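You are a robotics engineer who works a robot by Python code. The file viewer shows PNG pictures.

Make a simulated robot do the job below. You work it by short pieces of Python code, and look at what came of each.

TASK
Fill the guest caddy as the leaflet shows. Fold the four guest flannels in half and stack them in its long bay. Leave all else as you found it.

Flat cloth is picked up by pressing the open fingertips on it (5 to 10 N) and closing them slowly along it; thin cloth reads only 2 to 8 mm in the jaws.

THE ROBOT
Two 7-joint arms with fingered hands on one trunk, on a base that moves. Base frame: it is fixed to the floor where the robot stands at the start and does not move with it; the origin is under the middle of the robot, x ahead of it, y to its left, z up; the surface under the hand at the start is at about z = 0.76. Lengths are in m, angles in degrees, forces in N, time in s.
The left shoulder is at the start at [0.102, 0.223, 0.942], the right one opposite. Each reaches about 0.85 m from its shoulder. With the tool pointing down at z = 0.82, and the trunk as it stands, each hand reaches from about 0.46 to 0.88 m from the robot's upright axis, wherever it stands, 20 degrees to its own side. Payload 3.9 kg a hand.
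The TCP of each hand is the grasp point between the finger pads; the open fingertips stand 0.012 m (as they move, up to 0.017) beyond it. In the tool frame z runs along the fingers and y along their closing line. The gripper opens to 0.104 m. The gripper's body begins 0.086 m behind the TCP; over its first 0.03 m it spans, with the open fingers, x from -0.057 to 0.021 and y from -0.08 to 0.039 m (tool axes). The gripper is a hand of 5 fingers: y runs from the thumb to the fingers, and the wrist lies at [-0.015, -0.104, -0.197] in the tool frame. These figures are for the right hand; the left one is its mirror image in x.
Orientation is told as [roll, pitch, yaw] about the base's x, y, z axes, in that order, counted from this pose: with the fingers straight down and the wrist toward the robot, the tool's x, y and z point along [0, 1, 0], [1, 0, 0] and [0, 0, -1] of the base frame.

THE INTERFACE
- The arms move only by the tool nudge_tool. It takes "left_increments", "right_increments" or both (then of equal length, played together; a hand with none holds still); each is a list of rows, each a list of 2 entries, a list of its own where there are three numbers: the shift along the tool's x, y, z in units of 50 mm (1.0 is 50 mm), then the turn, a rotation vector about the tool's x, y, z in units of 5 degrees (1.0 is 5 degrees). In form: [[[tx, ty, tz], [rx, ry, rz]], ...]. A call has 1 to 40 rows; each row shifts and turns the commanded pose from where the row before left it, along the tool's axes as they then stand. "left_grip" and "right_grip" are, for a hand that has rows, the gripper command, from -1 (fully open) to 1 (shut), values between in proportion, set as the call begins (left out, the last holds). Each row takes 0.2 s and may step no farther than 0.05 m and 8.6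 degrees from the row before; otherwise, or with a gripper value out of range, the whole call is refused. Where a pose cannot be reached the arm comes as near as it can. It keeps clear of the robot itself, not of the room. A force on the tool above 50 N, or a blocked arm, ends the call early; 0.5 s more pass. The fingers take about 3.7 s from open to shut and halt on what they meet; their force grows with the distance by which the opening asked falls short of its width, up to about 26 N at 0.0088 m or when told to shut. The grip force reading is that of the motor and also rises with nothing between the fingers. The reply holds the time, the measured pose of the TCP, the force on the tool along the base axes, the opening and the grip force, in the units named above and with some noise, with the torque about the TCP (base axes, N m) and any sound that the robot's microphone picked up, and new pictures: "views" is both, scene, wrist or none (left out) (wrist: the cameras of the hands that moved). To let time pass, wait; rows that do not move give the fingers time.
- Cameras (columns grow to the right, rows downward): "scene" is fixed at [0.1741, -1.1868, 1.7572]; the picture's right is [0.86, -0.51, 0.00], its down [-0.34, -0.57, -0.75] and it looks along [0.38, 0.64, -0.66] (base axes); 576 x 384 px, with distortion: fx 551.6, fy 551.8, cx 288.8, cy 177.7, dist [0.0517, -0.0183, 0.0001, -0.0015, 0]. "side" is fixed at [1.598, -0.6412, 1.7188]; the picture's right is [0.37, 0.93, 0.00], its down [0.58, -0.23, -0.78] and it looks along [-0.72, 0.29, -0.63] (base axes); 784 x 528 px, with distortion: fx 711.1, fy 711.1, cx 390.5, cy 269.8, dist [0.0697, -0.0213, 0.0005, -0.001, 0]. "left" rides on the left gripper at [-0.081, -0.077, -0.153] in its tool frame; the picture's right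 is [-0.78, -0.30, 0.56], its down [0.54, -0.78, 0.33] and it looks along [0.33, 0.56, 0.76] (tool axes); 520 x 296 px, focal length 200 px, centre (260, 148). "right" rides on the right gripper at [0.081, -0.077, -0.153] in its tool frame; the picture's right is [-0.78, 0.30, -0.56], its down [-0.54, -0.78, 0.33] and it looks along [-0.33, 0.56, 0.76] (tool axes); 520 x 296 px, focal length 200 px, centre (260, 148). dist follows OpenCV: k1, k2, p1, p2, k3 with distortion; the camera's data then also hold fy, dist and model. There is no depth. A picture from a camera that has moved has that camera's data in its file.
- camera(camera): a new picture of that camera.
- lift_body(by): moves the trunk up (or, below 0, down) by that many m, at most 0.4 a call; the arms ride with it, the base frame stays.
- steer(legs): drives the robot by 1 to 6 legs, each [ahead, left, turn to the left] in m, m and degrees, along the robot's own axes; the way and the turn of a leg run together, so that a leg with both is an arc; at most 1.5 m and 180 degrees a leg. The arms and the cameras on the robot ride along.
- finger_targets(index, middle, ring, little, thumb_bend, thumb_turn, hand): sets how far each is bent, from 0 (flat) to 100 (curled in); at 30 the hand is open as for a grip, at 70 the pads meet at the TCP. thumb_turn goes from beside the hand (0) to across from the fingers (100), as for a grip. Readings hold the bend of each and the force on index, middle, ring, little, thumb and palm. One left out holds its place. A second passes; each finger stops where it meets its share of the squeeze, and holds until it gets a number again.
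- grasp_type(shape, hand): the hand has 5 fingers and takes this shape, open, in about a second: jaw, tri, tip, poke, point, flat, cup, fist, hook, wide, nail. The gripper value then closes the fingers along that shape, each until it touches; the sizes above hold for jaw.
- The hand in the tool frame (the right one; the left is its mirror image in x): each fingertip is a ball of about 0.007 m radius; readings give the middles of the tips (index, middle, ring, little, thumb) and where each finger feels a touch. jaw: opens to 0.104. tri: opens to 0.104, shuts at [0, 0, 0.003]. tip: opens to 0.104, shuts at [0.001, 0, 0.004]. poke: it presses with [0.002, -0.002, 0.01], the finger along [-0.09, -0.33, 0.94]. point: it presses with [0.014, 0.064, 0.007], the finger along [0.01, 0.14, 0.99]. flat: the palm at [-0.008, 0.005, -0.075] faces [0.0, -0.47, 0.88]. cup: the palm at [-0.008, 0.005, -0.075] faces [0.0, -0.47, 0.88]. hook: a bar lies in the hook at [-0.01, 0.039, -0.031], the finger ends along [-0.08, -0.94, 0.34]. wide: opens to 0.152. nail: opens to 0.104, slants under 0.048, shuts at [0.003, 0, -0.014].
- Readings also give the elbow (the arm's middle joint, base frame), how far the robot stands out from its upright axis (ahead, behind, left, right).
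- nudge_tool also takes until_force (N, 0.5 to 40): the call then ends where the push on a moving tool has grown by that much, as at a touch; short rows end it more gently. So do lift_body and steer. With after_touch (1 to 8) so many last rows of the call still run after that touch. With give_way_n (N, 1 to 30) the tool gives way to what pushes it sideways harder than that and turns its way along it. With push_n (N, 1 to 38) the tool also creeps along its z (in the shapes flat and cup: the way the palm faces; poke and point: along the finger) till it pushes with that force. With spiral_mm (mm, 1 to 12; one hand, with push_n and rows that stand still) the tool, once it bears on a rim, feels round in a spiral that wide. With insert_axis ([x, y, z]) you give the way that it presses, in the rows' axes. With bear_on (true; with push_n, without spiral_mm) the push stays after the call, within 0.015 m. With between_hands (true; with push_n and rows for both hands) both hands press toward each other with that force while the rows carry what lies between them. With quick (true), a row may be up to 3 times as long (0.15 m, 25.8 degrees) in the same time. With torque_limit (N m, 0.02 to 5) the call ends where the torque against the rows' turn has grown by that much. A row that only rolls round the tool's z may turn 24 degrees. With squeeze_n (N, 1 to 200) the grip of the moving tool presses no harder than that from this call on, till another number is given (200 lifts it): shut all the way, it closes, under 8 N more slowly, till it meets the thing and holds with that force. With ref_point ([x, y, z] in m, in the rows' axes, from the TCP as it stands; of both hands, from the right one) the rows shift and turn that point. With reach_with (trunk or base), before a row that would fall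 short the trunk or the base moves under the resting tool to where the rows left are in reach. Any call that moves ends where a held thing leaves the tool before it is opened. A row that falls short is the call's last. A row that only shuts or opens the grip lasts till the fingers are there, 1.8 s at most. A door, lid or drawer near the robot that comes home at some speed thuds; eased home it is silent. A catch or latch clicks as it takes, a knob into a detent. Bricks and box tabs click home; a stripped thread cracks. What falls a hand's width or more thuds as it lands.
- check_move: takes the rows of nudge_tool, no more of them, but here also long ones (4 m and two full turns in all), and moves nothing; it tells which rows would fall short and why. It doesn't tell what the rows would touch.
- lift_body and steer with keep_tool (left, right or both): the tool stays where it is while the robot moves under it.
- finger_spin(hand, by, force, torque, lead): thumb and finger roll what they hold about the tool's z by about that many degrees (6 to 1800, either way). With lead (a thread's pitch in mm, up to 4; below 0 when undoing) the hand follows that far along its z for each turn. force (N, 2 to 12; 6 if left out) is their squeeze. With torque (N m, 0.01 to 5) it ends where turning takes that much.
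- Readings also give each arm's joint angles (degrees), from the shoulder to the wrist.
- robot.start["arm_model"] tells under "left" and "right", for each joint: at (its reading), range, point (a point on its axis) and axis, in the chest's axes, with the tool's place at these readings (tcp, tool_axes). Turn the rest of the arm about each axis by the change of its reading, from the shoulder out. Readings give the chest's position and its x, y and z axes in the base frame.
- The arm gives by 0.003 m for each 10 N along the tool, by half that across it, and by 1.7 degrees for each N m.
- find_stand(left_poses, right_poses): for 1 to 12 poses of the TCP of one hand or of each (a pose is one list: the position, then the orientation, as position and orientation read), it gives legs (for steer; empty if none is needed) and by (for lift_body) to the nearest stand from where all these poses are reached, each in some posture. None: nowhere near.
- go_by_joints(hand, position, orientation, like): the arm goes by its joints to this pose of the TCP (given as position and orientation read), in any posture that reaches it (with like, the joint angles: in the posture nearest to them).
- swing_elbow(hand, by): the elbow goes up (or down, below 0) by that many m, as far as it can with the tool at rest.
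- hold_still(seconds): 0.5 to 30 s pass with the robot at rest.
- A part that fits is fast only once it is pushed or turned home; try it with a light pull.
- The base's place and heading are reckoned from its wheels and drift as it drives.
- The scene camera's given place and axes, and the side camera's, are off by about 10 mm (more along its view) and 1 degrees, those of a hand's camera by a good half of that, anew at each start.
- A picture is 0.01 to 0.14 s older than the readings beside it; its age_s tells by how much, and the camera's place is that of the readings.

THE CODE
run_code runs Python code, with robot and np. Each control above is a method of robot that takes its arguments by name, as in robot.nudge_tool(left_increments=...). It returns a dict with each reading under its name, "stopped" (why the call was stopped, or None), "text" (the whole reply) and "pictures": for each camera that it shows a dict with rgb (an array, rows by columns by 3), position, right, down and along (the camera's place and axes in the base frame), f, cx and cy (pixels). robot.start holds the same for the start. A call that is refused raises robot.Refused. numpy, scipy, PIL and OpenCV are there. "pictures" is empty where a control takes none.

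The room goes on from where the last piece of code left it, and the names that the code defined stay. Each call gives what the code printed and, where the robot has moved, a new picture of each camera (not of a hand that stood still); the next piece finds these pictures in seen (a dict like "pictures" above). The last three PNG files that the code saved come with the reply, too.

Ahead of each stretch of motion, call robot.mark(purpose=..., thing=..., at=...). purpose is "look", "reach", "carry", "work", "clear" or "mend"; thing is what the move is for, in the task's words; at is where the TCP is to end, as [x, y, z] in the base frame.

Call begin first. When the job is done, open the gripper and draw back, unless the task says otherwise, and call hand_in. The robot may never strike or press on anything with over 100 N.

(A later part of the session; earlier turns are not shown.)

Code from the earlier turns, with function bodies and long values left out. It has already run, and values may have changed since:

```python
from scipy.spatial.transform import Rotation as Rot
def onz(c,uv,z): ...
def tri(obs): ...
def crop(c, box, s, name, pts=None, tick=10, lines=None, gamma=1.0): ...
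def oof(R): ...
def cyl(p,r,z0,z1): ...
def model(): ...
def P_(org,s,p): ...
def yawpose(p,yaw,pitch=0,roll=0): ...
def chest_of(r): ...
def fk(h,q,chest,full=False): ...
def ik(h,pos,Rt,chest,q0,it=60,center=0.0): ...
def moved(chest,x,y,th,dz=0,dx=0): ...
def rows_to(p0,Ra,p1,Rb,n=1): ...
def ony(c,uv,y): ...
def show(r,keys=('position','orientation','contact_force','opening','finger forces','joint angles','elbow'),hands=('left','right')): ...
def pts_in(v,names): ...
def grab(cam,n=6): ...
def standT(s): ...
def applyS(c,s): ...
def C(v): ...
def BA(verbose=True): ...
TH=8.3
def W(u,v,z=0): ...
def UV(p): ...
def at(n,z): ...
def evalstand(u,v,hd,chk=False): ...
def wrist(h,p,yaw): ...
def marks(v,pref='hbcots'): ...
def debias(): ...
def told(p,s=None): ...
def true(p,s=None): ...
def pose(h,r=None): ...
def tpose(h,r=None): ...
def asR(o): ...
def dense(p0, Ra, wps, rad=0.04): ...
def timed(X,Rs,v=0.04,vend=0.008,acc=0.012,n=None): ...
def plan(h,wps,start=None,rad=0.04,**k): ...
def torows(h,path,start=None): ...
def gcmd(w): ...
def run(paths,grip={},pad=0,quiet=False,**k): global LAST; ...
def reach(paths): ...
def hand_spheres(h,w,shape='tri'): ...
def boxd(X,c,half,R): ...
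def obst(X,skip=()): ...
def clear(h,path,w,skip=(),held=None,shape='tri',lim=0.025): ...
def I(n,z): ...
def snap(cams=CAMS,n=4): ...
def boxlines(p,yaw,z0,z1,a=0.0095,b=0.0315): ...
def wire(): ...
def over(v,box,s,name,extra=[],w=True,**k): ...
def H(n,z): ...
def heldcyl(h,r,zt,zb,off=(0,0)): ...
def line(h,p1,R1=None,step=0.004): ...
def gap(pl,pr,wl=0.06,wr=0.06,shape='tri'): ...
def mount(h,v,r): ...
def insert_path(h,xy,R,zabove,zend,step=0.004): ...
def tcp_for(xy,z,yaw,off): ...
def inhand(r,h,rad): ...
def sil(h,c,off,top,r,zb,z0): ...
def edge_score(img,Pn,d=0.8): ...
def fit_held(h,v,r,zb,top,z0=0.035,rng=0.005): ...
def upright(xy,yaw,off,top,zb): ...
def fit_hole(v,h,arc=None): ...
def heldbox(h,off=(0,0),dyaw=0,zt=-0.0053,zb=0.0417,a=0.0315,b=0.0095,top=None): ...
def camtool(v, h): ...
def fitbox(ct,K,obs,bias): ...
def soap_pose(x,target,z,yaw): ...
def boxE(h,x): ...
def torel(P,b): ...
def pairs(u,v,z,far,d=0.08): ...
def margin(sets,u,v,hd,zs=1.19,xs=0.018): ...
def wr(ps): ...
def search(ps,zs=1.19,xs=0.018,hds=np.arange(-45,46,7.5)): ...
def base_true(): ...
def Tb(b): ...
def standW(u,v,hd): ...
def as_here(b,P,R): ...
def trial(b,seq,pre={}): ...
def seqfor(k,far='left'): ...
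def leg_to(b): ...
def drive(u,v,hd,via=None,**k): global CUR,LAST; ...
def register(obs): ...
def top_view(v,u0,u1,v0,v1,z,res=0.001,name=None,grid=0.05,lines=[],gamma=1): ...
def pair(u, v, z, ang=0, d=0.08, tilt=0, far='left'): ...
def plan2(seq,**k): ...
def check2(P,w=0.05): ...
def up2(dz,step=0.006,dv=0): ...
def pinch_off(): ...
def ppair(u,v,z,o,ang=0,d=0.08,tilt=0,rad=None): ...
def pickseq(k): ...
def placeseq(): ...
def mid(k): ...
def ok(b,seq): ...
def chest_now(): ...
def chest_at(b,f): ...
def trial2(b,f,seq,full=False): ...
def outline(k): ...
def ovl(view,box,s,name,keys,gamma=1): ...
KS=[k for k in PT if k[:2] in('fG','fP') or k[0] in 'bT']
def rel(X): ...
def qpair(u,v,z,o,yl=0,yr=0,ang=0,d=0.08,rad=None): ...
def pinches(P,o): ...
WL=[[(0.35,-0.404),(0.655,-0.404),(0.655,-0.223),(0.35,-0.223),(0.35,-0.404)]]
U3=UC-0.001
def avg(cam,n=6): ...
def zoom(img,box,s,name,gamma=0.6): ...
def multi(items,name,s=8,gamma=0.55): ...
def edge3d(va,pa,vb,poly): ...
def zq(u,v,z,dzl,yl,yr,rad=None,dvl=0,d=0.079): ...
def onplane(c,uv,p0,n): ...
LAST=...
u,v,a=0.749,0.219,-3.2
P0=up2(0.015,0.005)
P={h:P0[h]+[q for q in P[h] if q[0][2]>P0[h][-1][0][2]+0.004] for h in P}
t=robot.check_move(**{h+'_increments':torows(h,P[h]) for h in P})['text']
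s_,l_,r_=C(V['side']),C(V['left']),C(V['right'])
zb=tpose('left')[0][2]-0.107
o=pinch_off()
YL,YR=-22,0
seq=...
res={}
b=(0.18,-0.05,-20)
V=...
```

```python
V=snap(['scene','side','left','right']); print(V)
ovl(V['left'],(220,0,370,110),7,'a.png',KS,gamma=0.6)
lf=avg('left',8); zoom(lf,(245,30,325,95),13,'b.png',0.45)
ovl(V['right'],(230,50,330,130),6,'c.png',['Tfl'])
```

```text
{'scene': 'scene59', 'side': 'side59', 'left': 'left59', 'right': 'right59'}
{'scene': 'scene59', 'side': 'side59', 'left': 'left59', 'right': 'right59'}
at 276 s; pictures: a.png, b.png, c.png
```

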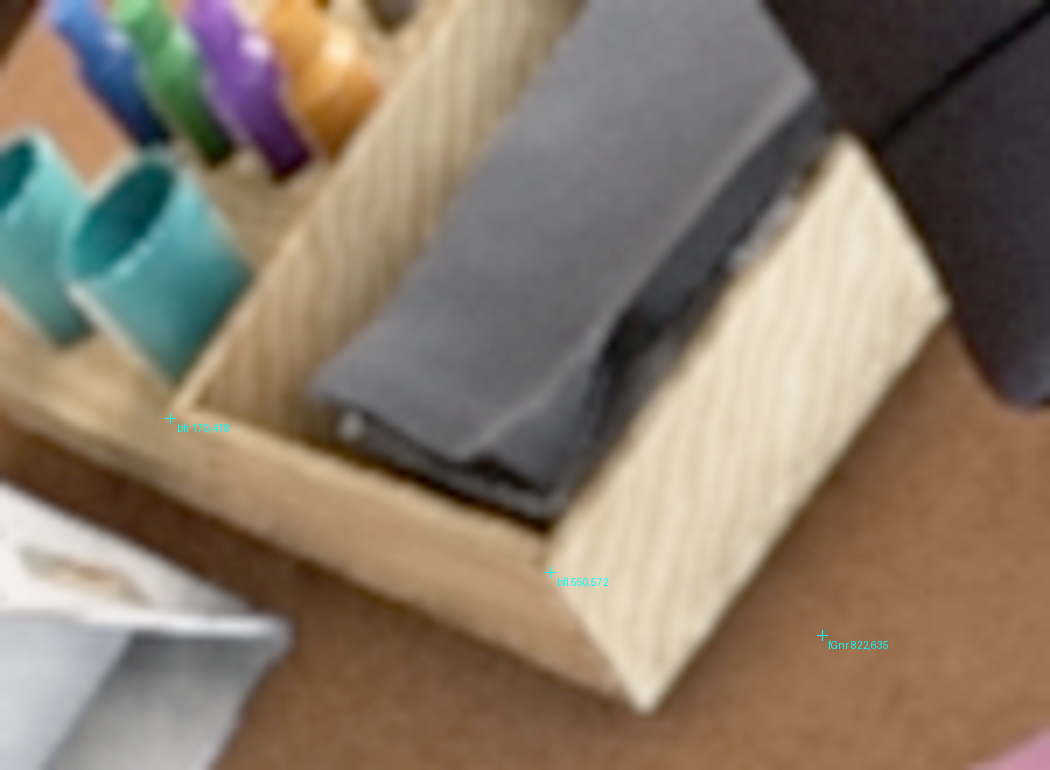

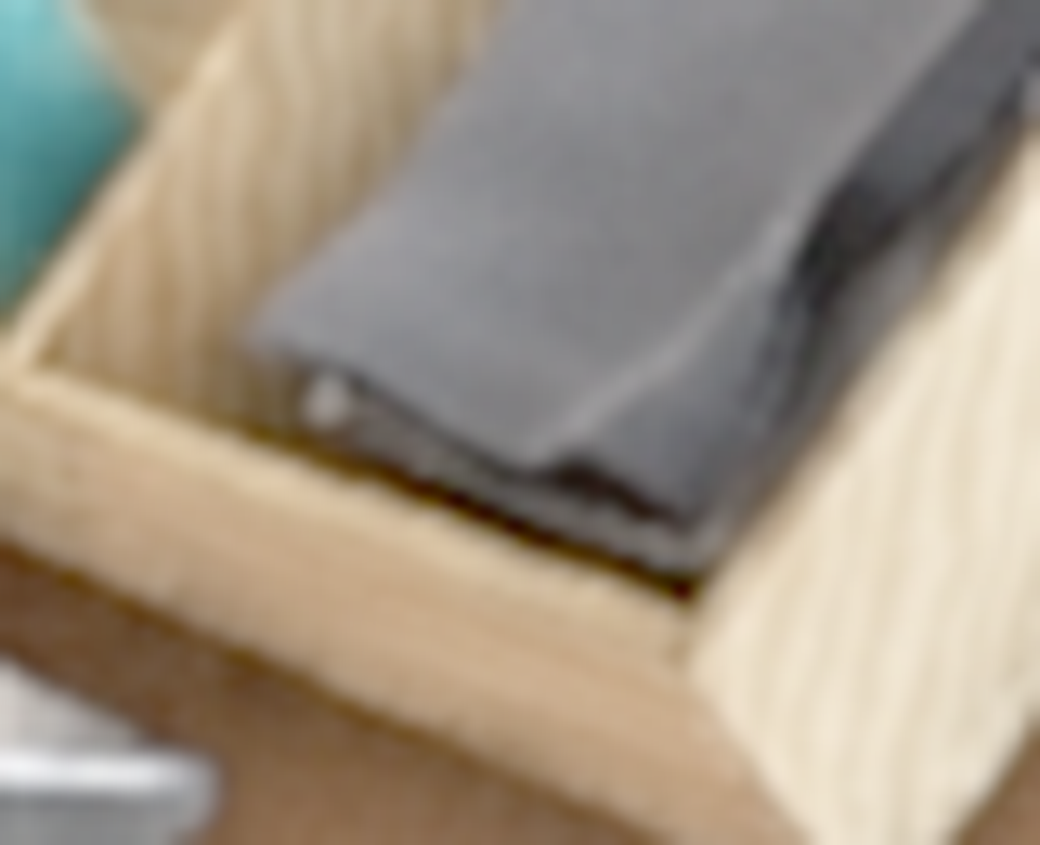

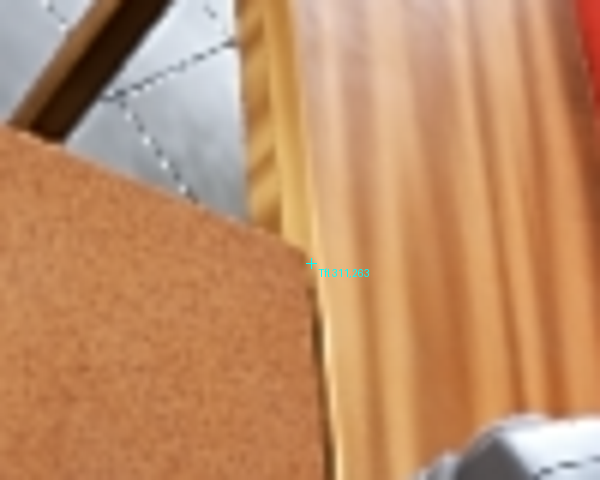

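```python
register([('left59',(220,0),7,{'bfr':(168,412),'bfl':(545,563)}),('right59',(230,50),6,{'Tfl':(308,255)})])
print('far right',UV(tri([(C('left59'),np.array((264.3,56))),(C('side59'),np.array((389.5,317))),(C('left53'),np.array((282,52.5)))])))
print('near right',UV(tri([(C('right52'),np.array((128,292))),(C('side52'),np.array((330,252)))])))
print('near fold',UV(tri([(C('right52'),np.array((193,182))),(C('side52'),np.array((380.5,232.5)))])))
print('far fold',UV(tri([(C('left53'),np.array((292,104))),(C('side52'),np.array((443,296)))])))
print('right edge',edge3d('side52',[(340,264),(348,276),(357,288),(366,299),(376,308)],'left52',[(268,157),(285,137),(305,117),(330,98),(356,79),(368,72)]))
o=pinch_off(); print(o)
print('pinch spacing',np.linalg.norm((tpose('left')[0]+tpose('left')[1]@[0,o['left'],0])-(tpose('right')[0]+tpose('right')[1]@[0,o['right'],0])))
YL,YR=-20,0
carry=[zq(0.60,-0.10,0.985,0,-12,0,rad=0.1),zq(U3+0.005,-0.24,0.987,0,YL,YR,rad=0.06),zq(U3,-0.356,0.985,0,YL,YR)]
P=plan2(carry,v=0.025,acc=0.005,vend=0.005)
check2(P,0.01)
A,B=pinches(P,o); sp=np.linalg.norm(A-B,axis=1); print(np.round(sp,4))
```

```text
stand change [ 0.04  3.64 -0.31] rms 0.6243990266257935
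far right [ 0.6267 -0.3786  0.8145]
near right [ 0.3774 -0.3805  0.8057]
near fold [ 0.3822 -0.2602  0.8169]
far fold [ 0.6282 -0.2582  0.8151]
right edge [[ 0.4233 -0.3811  0.8045  0.1447]
 [ 0.4672 -0.3848  0.8045  0.0216]
 [ 0.5098 -0.3864  0.804   0.1732]
 [ 0.546  -0.3854  0.8015  0.1722]
 [ 0.5778 -0.3804  0.8     0.1136]]
{'left': np.float64(0.0032999999999999995), 'right': np.float64(-0.0030749999999999996)}
pinch spacing 0.15965782206340087
left clear {} of 23
right clear {} of 23
hand gap 0.047 6
n 23 ['every row is in reach']
[0.1576 0.155  0.1521 0.1484 0.1453 0.1433 0.1422 0.1419 0.1425 0.1439 0.1458 0.1471 0.1491 0.1517 0.1542 0.1561 0.1574 0.1579 0.1579 0.1579 0.1579
 0.158  0.158 ]
at 276 s; pictures: scene, side
```

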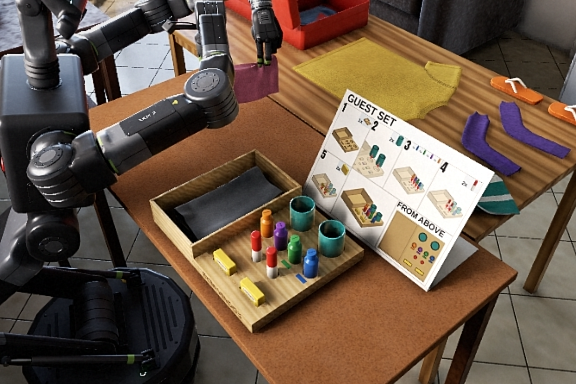

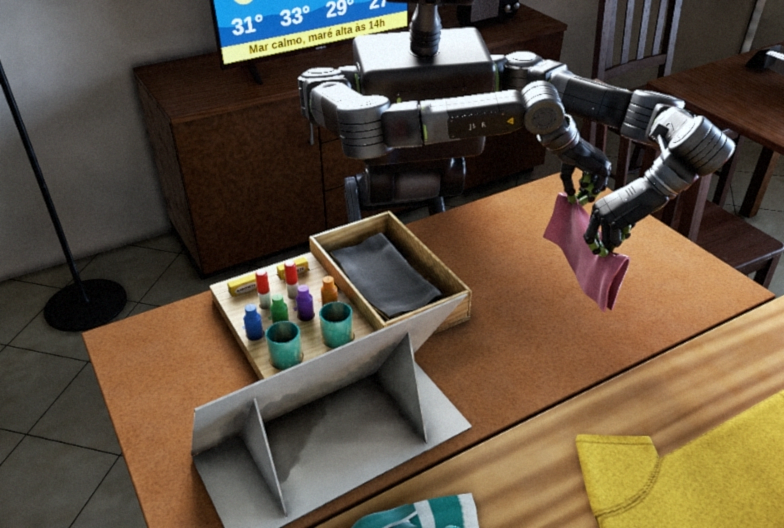

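```python
def plan_rigid(wps,yl1,yr1,d1=0.079,**k):
    pl,pr=[tpose(h)[0]+tpose(h)[1]@np.array([0,o[h],0]) for h in('left','right')]
    c0=(pl+pr)/2; e=pl-pr; d0=np.linalg.norm(e[:2])/2; a0=np.degrees(np.arctan2(e[1],e[0]))-TH
    y0={h:((oof(tpose(h)[1])[2]-(TH+a0+s*90)+180)%360-180) for h,s in(('left',-1),('right',1))}
    Rz=lambda a:Rot.from_euler('z',a,degrees=True).as_matrix()
    X,Rs=dense(c0,Rz(a0),[(W(w[0],w[1],w[2]),Rz(w[3]))+tuple(w[4:]) for w in wps])
    path=timed(X,Rs,**k); cs=np.array([c0]+[p for p,_ in path]); s=np.cumsum(np.linalg.norm(np.diff(cs,axis=0),axis=1)); s=np.clip(s/s[-1]/0.75,0,1)
    out={'left':[],'right':[]}
    for (p,R),f in zip(path,s):
        q=UV(p); a=np.degrees(np.arctan2(R[1,0],R[0,0]))
        z=qpair(q[0],q[1],q[2],o,y0['left']*(1-f)+yl1*f,y0['right']*(1-f)+yr1*f,ang=a,d=d0*(1-f)+d1*f)
        for h in out: out[h].append(z[h])
    return out
P=plan_rigid([(0.58,-0.11,0.987,-6,0.1),(U3+0.003,-0.24,0.988,0,0.06),(U3,-0.354,0.985,0)],YL,YR,v=0.025,acc=0.005,vend=0.005)
check2(P,0.01)
A,B=pinches(P,o); sp=np.linalg.norm(A-B,axis=1); print(sp.min(),sp.max())
down=[zq(U3,-0.358,0.95,0.004,YL,YR,rad=0.015),zq(U3+0.002,-0.394,0.930,0.008,YL,YR,dvl=-0.006)]
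t=robot.check_move(**{h+'_increments':torows(h,P[h]+[s[h] for s in down]) for h in P})['text']; print(t[:100])
if 'every row is in reach' in t:
    r=run(P); print(UV(true(LAST['left_elbow'])),UV(true(LAST['right_elbow'])))
    V=snap(['scene','side','left','right']); print(V)
    crop(C(V['side']),(290,150,490,350),5,'a.png',gamma=0.7)
    ovl(V['left'],(180,0,520,296),3,'b.png',KS,gamma=0.8)
    ovl(V['right'],(80,60,380,296),3.3,'c.png',KS,gamma=0.7)
```

```text
left clear {} of 22
right clear {} of 22
hand gap 0.054 0
n 22 ['every row is in reach']
0.15799999999999997 0.1595947585538139
every row is in reach
left fingertips at the last pose, as now bent (base frame): [[0.623, -0.324, 0
rows 22 t 281.3 stopped: None []
  left [ 0.6285 -0.2636  0.9846] [  -0.    -0.1 -101.7] err [ 0.3 -0.6 -0.4] F [-1.1, -0.3, 0.0] T [-0.01, 0.05, 0.03] open 0.0066 ff [0.0, 0.0, 0.0, 0.0, 0.0, 0.1] q [106.8, 3.4, -76.1, 73.8, 104.7, -70.3, -18.6]
  right [ 0.4704 -0.2867  0.9841] [ 0.2 -0.1 98.1] err [-0.3 -0.7 -0.9] F [1.1, 0.4, -0.3] T [-0.01, -0.03, 0.0] open 0.0 ff [0.0, 0.0, 0.0, 0.1, 0.0, 0.1] q [100.0, 66.7, -64.6, 119.2, 133.1, -89.1, -48.9]
[0.6214 0.0358 1.1   ] [ 0.1994 -0.5975  1.063 ]
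{'scene': 'scene60', 'side': 'side60', 'left': 'left60', 'right': 'right60'}
{'scene': 'scene60', 'side': 'side60', 'left': 'left60', 'right': 'right60'}
at 281 s; pictures: scene, right, left, side, a.png, b.png, c.png
```

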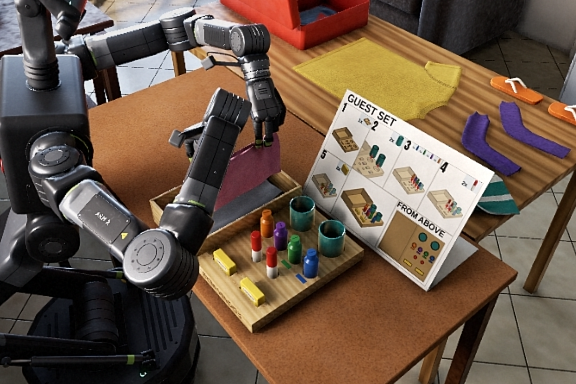

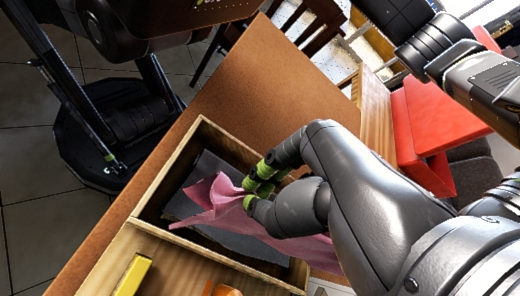

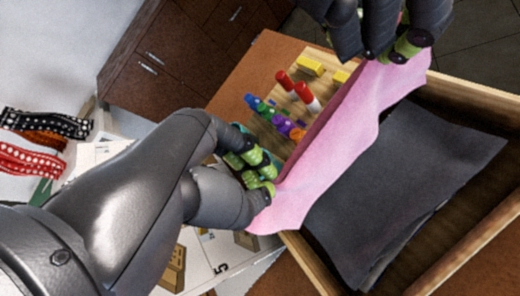

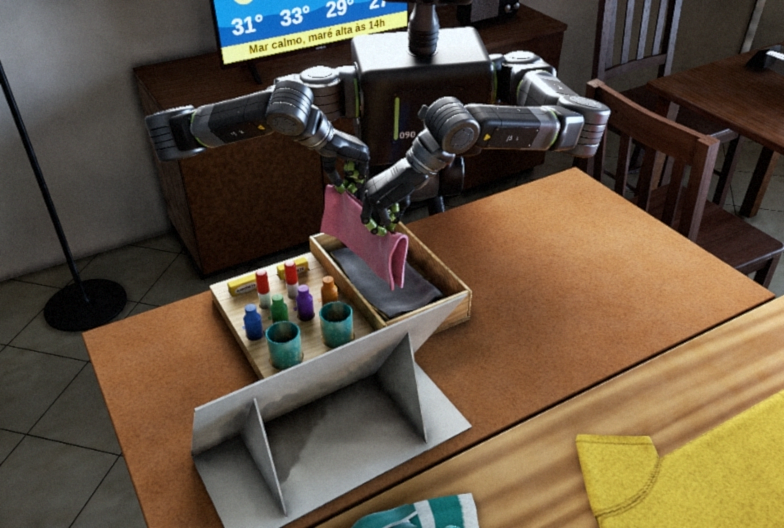

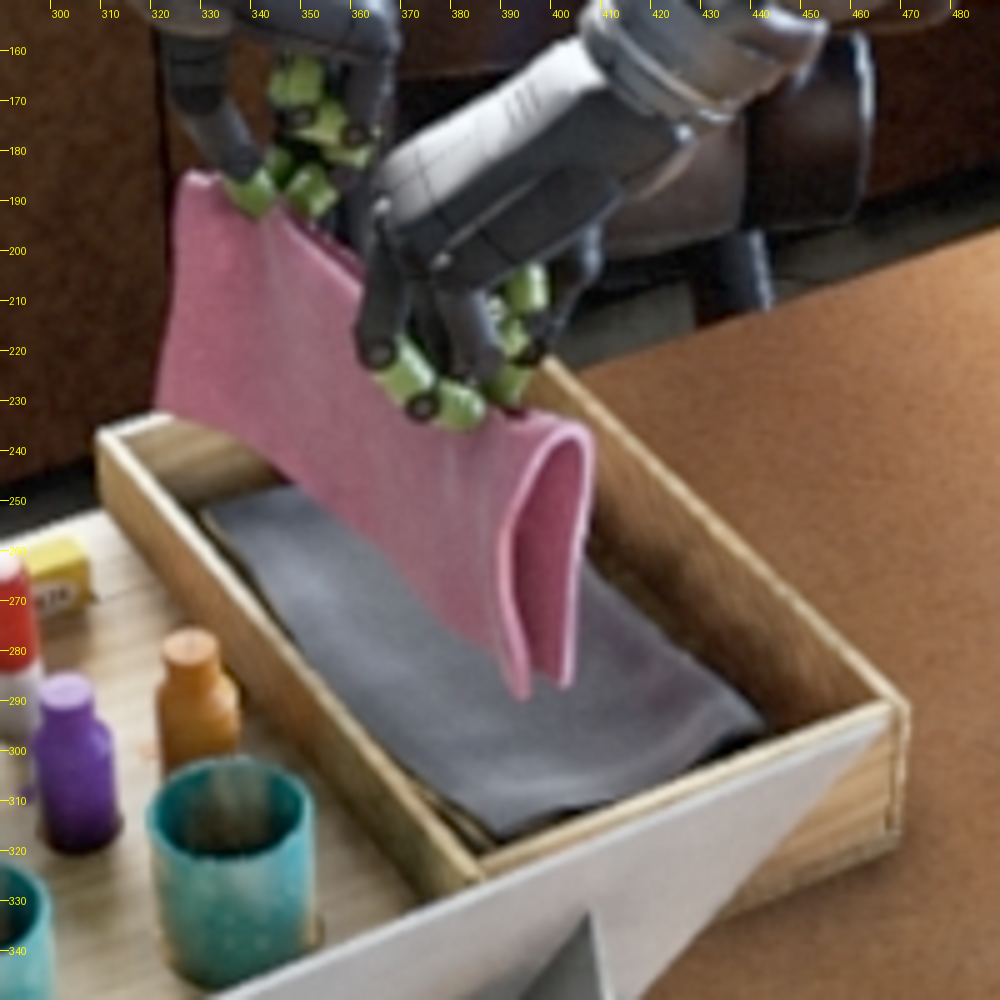

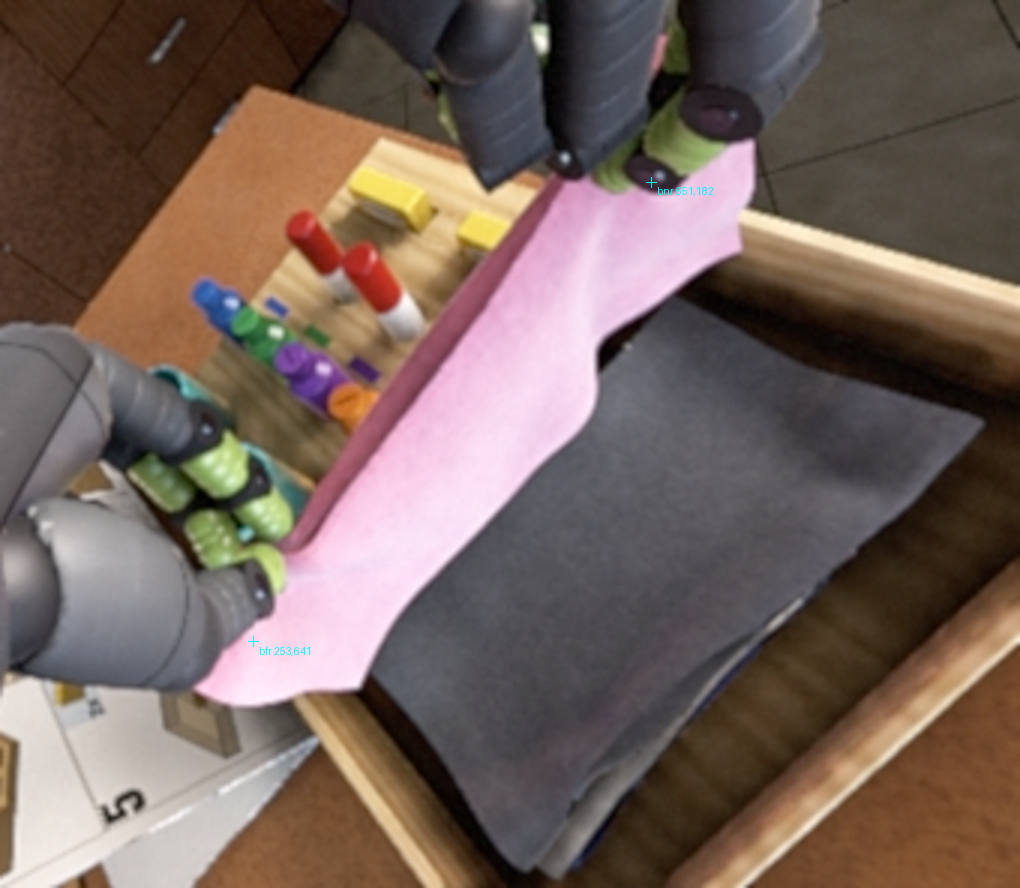

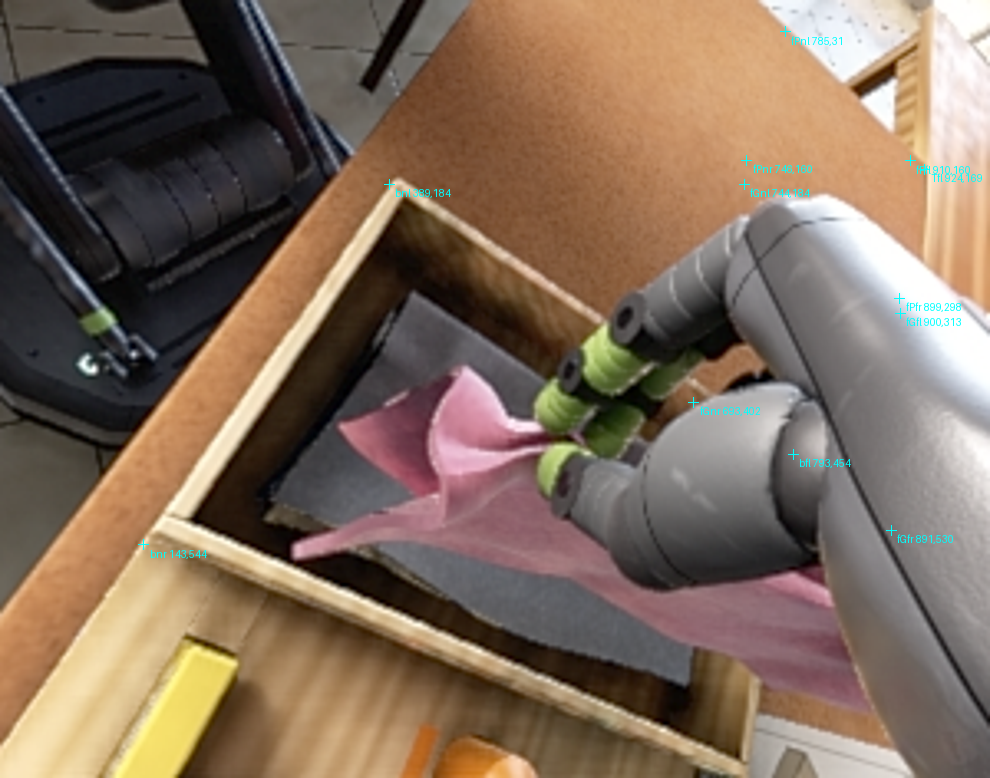

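```python
ovl('right60',(110,100,230,240),7,'a.png',KS,gamma=0.8)
ovl('right48',(130,60,250,220),6,'b.png',KS,gamma=0.8)
ovl('right60',(260,240,340,296),9,'c.png',KS,gamma=0.8)
```

```text
at 281 s; pictures: a.png, b.png, c.png
```

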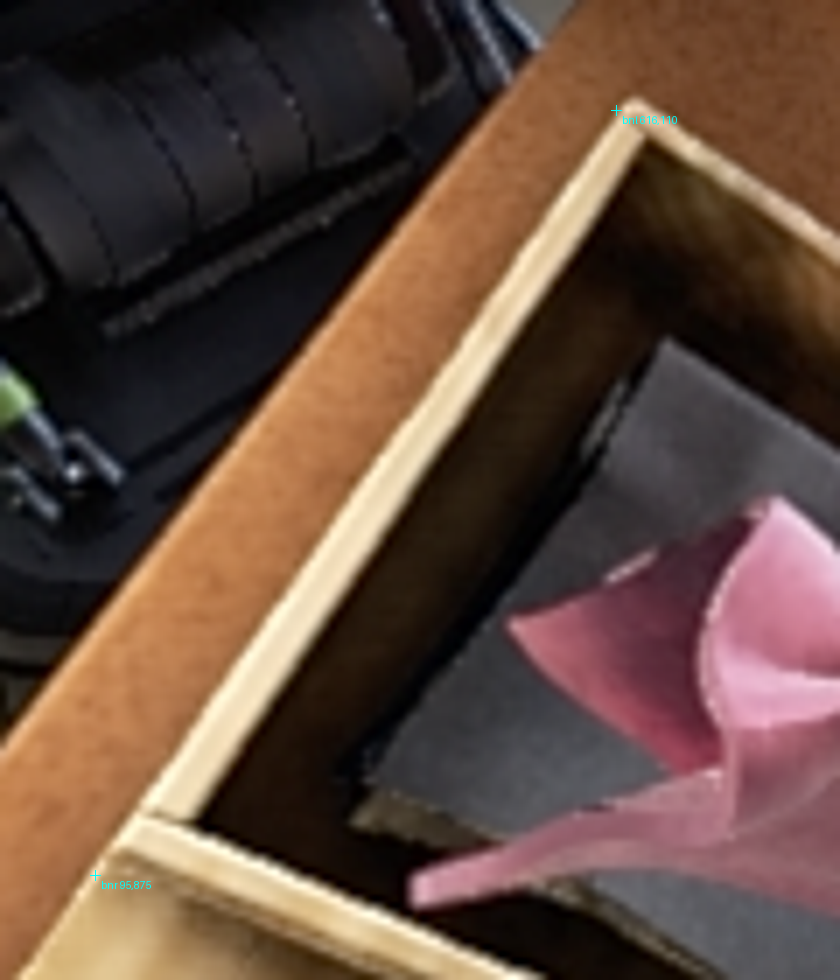

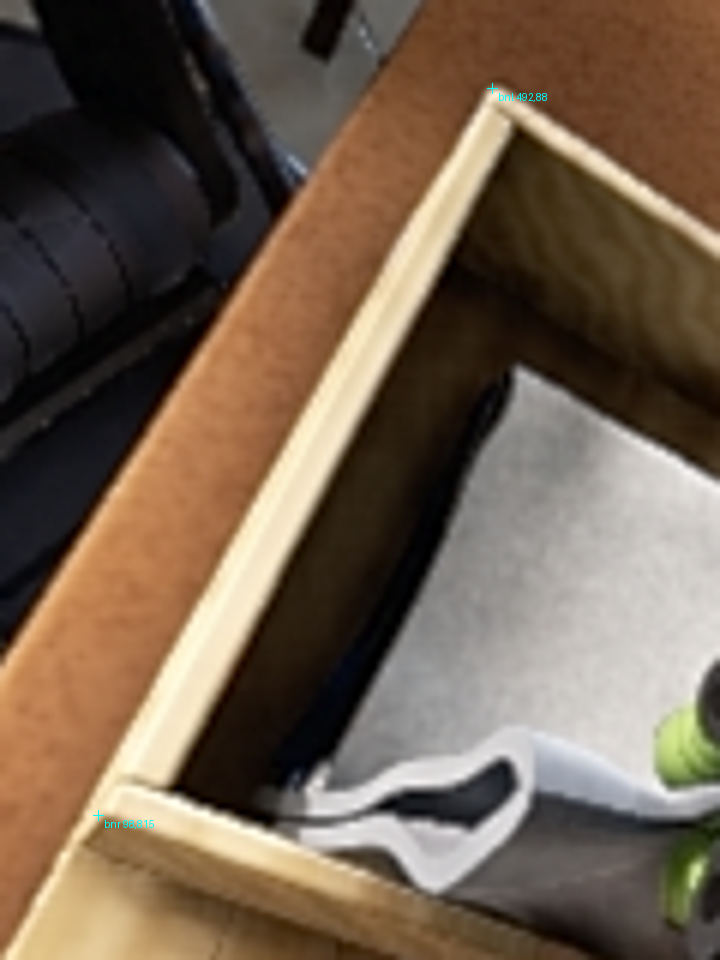

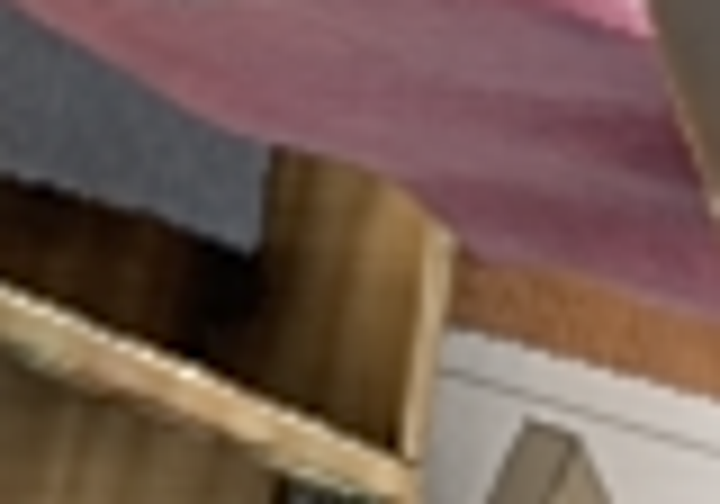

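```python
register([('left59',(220,0),7,{'bfr':(169,415),'bfl':(547,567)}),('right60',(110,100),7,{'bnl':(631,97),'bnr':(115,848)})])
print([UV(tpose(h)[0]) for h in('left','right')])
V=snap(['side','right','left'])
print('near right',UV(tri([(C('side60'),np.array((321,232))),(C('right60'),np.array((168.7,227.5)))])))
print('near left',UV(tri([(C('left60'),np.array((427,84))),(C('right60'),np.array((182.5,189)))])))
print('far left',UV(tri([(C('side60'),np.array((403,287.5))),(C('left60'),np.array((300.5,229.5)))])))
ovl(V['right'],(110,100,350,296),4,'a.png',KS,gamma=0.8)
down=[zq(U3,-0.356,0.948,0.004,YL,YR,rad=0.012),zq(U3+0.002,-0.393,0.931,0.008,YL,YR,dvl=-0.006)]
P=plan2(down,v=0.012,acc=0.004,vend=0.004); check2(P,0.01)
```

```text
stand change [ 1.46 -3.31  0.61] rms 0.33769636447794543
[array([ 0.5836, -0.354 ,  0.9846]), array([ 0.4238, -0.3557,  0.9841])]
{'side': 'side61', 'right': 'right61', 'left': 'left61'}
near right [ 0.3866 -0.4023  0.8715]
near left [ 0.3782 -0.3521  0.8628]
far left [ 0.6189 -0.3425  0.8655]
left clear {} of 8
right clear {} of 8
hand gap 0.075 7
n 8 ['every row is in reach']
at 284 s; pictures: scene, side, a.png
```

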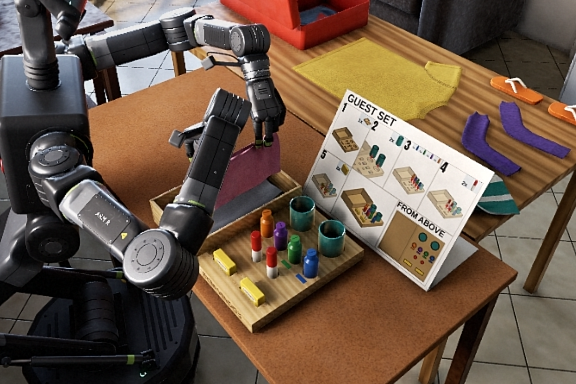

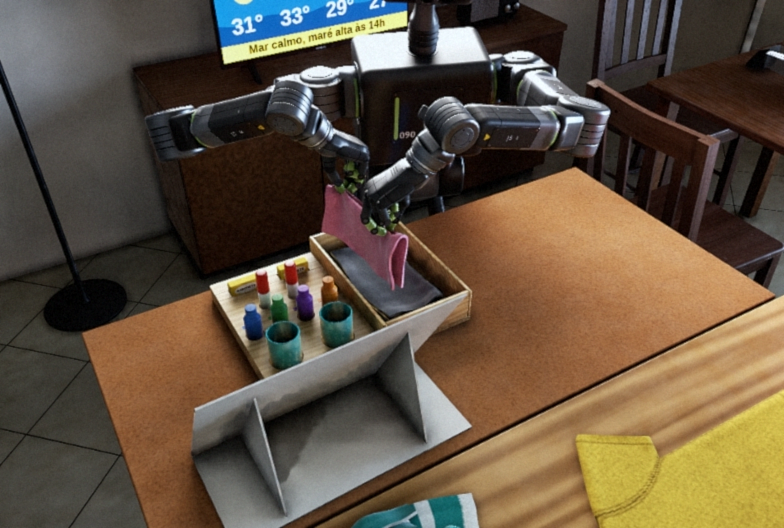

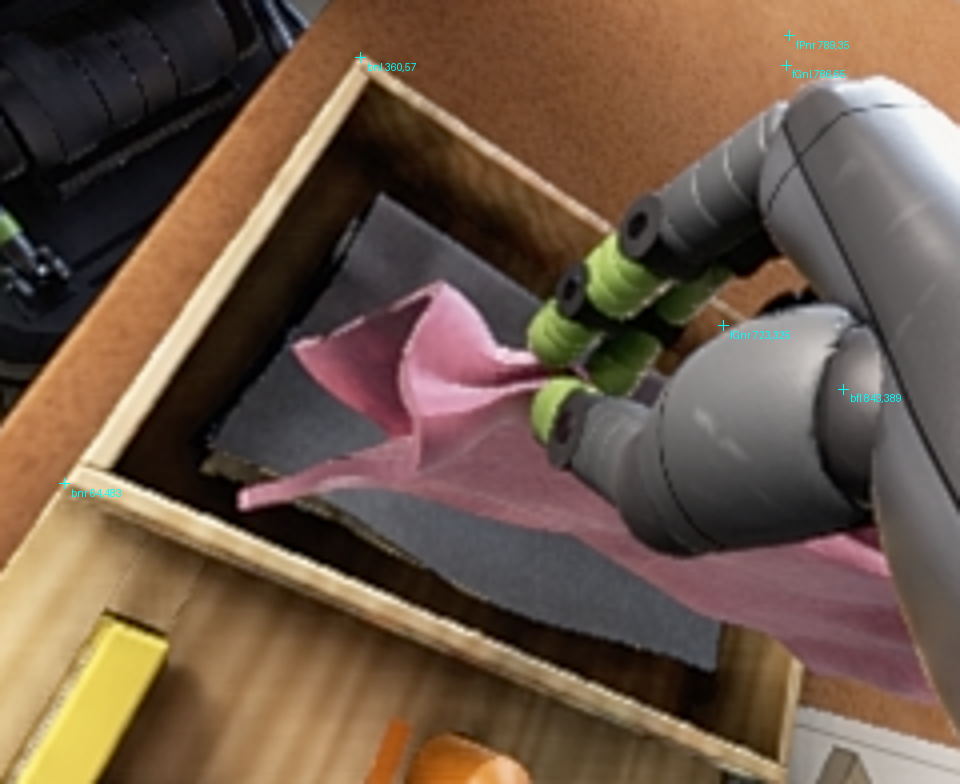

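```python
YR=-6
down=[zq(U3,-0.345,0.965,0.004,YL,YR,rad=0.012),zq(U3,-0.349,0.939,0.007,YL,YR,rad=0.008),zq(U3+0.002,-0.386,0.931,0.009,YL,YR,dvl=-0.010)]
P=plan2(down,v=0.012,acc=0.004,vend=0.004); check2(P,0.01)
A,B=pinches(P,o); sp=np.linalg.norm(A-B,axis=1); print(sp.min(),sp.max())
r=run(P); print(UV(true(LAST['left_elbow'])),UV(true(LAST['right_elbow'])))
V=snap(['scene','side','left','right']); print(V)
crop(C(V['side']),(290,170,490,350),5,'a.png',gamma=0.7)
crop(C(V['left']),(180,20,520,296),3,'b.png',gamma=0.8)
crop(C(V['right']),(80,100,380,296),3.3,'c.png',gamma=0.7)
```

```text
left clear {} of 10
right clear {} of 10
hand gap 0.076 9
n 10 ['every row is in reach']
0.1583172049982967 0.15913900403842435
rows 10 t 286.4 stopped: None []
  left [ 0.6359 -0.3039  0.9394] [  -0.1   -0.  -101.6] err [-0.3  0.3 -0.6] F [-0.7, 0.1, -0.2] T [-0.03, 0.01, 0.05] open 0.0066 ff [0.0, 0.0, 0.1, 0.0, 0.0, 0.0] q [105.4, -2.6, -82.6, 65.6, 106.8, -64.6, -23.7]
  right [ 0.478  -0.3174  0.9306] [-0.2  0.1 92.4] err [ 0.4 -0.1 -0.4] F [0.7, 0.2, -0.2] T [-0.01, 0.0, 0.02] open 0.0 ff [0.0, 0.0, 0.0, 0.0, 0.1, 0.1] q [94.2, 73.6, -68.7, 120.9, 127.0, -82.7, -53.8]
[0.6043 0.0011 1.09  ] [ 0.164  -0.6068  1.051 ]
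{'scene': 'scene62', 'side': 'side62', 'left': 'left62', 'right': 'right62'}
{'scene': 'scene62', 'side': 'side62', 'left': 'left62', 'right': 'right62'}
at 287 s; pictures: scene, right, left, side, a.png, b.png, c.png
```

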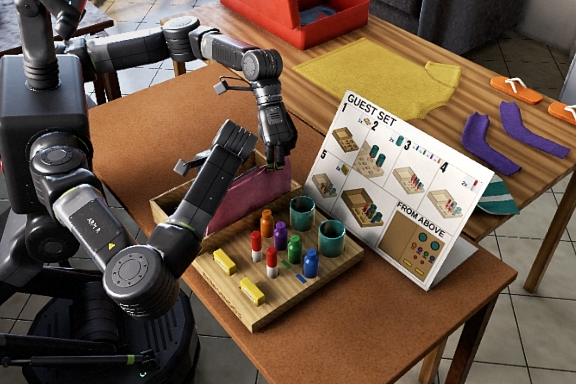

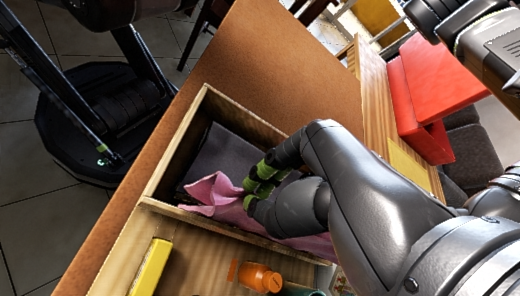

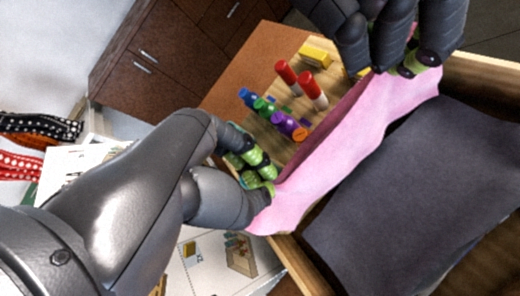

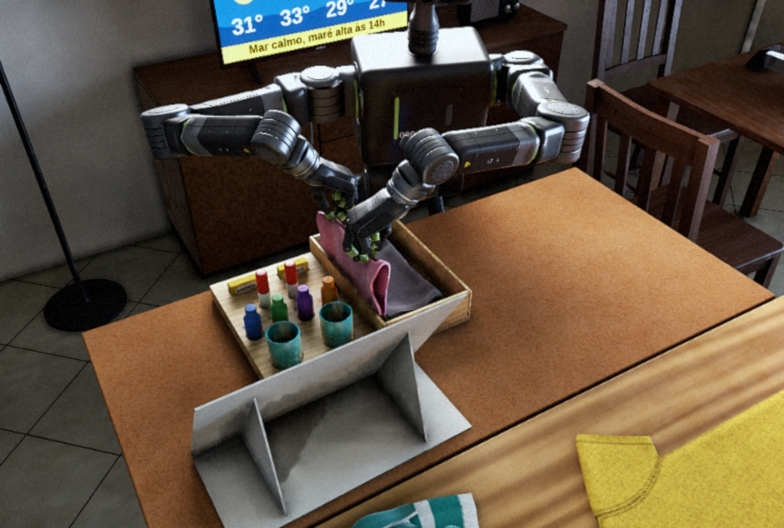

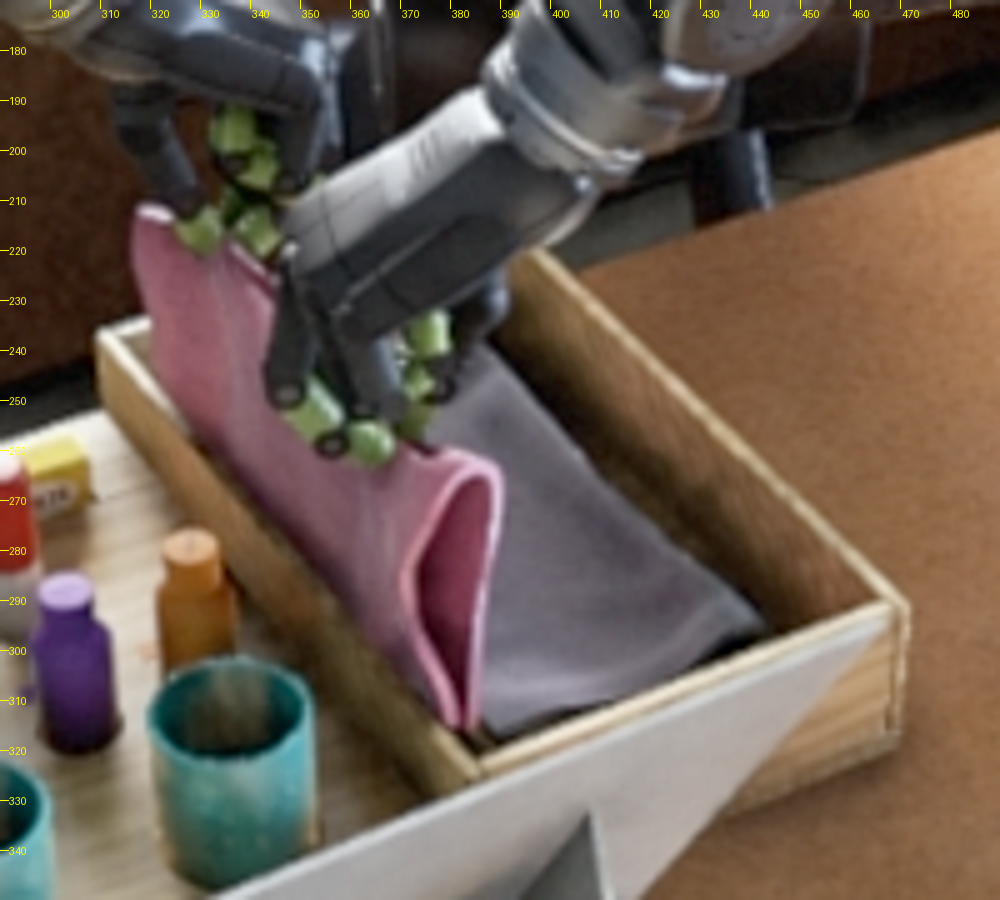

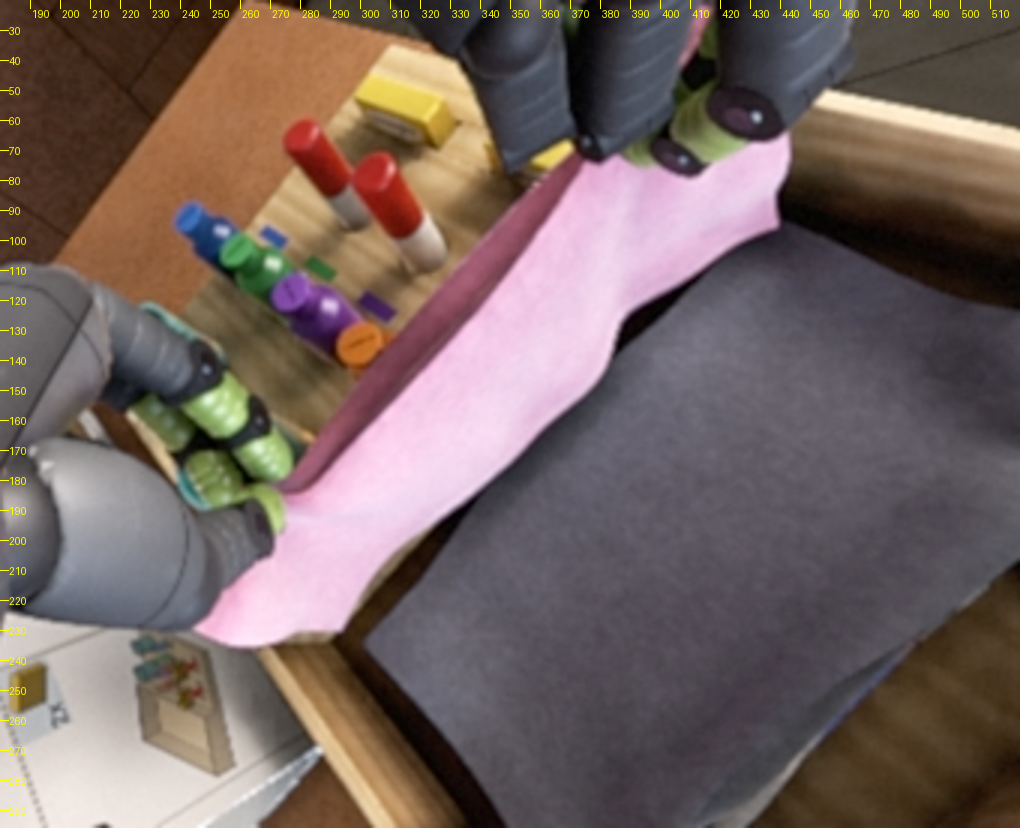

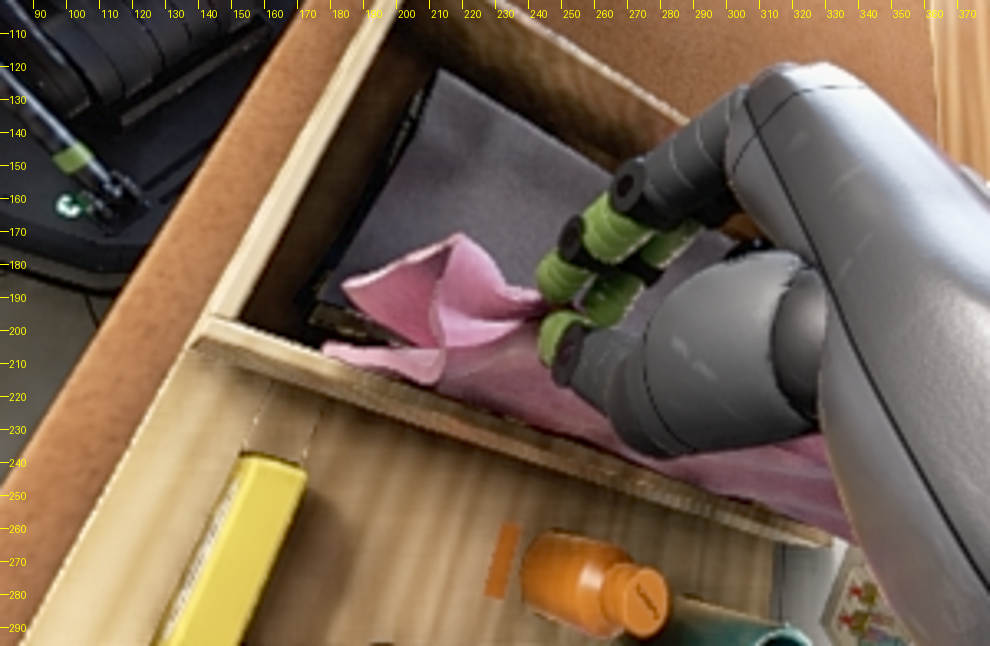

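```python
lay=[zq(U3+0.002,-0.382,0.923,0.009,YL,YR,dvl=-0.001,rad=0.006),zq(U3+0.001,-0.359,0.912,0.009,YL,YR),zq(U3,-0.333,0.896,0.008,-18,YR,dvl=0.001),zq(U3,-0.308,0.874,0.006,-14,-5,dvl=0.001),zq(U3,-0.290,0.853,0.003,-10,-4),zq(U3,-0.278,0.837,0.001,-7,-3)]
P=plan2(lay,v=0.009,rad=0.015)
check2(P,0.03)
A,B=pinches(P,o); sp=np.linalg.norm(A-B,axis=1); print(sp.min(),sp.max())
r=run(P)
V=snap(['scene','side','left','right']); print(V)
sd=avg('side'); zoom(sd,(310,220,460,335),7,'a.png',0.7)
top_view(V['left'],0.32,0.69,-0.44,-0.19,0.812,0.0004,'b.png',lines=WL,gamma=0.7)
crop(C(V['right']),(80,100,380,296),3.3,'c.png',gamma=0.7)
```

```text
left clear {'wallL': (15, 17)} of 18
right clear {'wallL': (15, 17)} of 18
hand gap 0.063 17
n 18 ['every row is in reach']
0.15800316452527144 0.1586552247797725
rows 18 t 290.7 stopped: None []
  left [ 0.6167 -0.1877  0.8389] [  0.1   0.1 -88.9] err [ 0.3 -0.   0.9] F [-0.7, -0.2, 0.0] T [-0.02, 0.03, 0.03] open 0.005 ff [0.0, 0.1, 0.0, 0.0, 0.0, 0.0] q [99.9, 20.8, -93.3, 100.7, 87.9, -49.9, 3.0]
  right [ 0.4596 -0.2103  0.8379] [ 0.1  0.  95.3] err [-0.3  0.4  0.9] F [0.8, 0.0, 0.3] T [-0.03, -0.03, 0.01] open 0.0 ff [0.0, 0.0, 0.0, 0.0, 0.1, 0.0] q [86.2, 62.2, -78.7, 133.1, 108.4, -64.6, -40.9]
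{'scene': 'scene63', 'side': 'side63', 'left': 'left63', 'right': 'right63'}
{'scene': 'scene63', 'side': 'side63', 'left': 'left63', 'right': 'right63'}
at 291 s; pictures: scene, right, left, side, a.png, b.png, c.png
```

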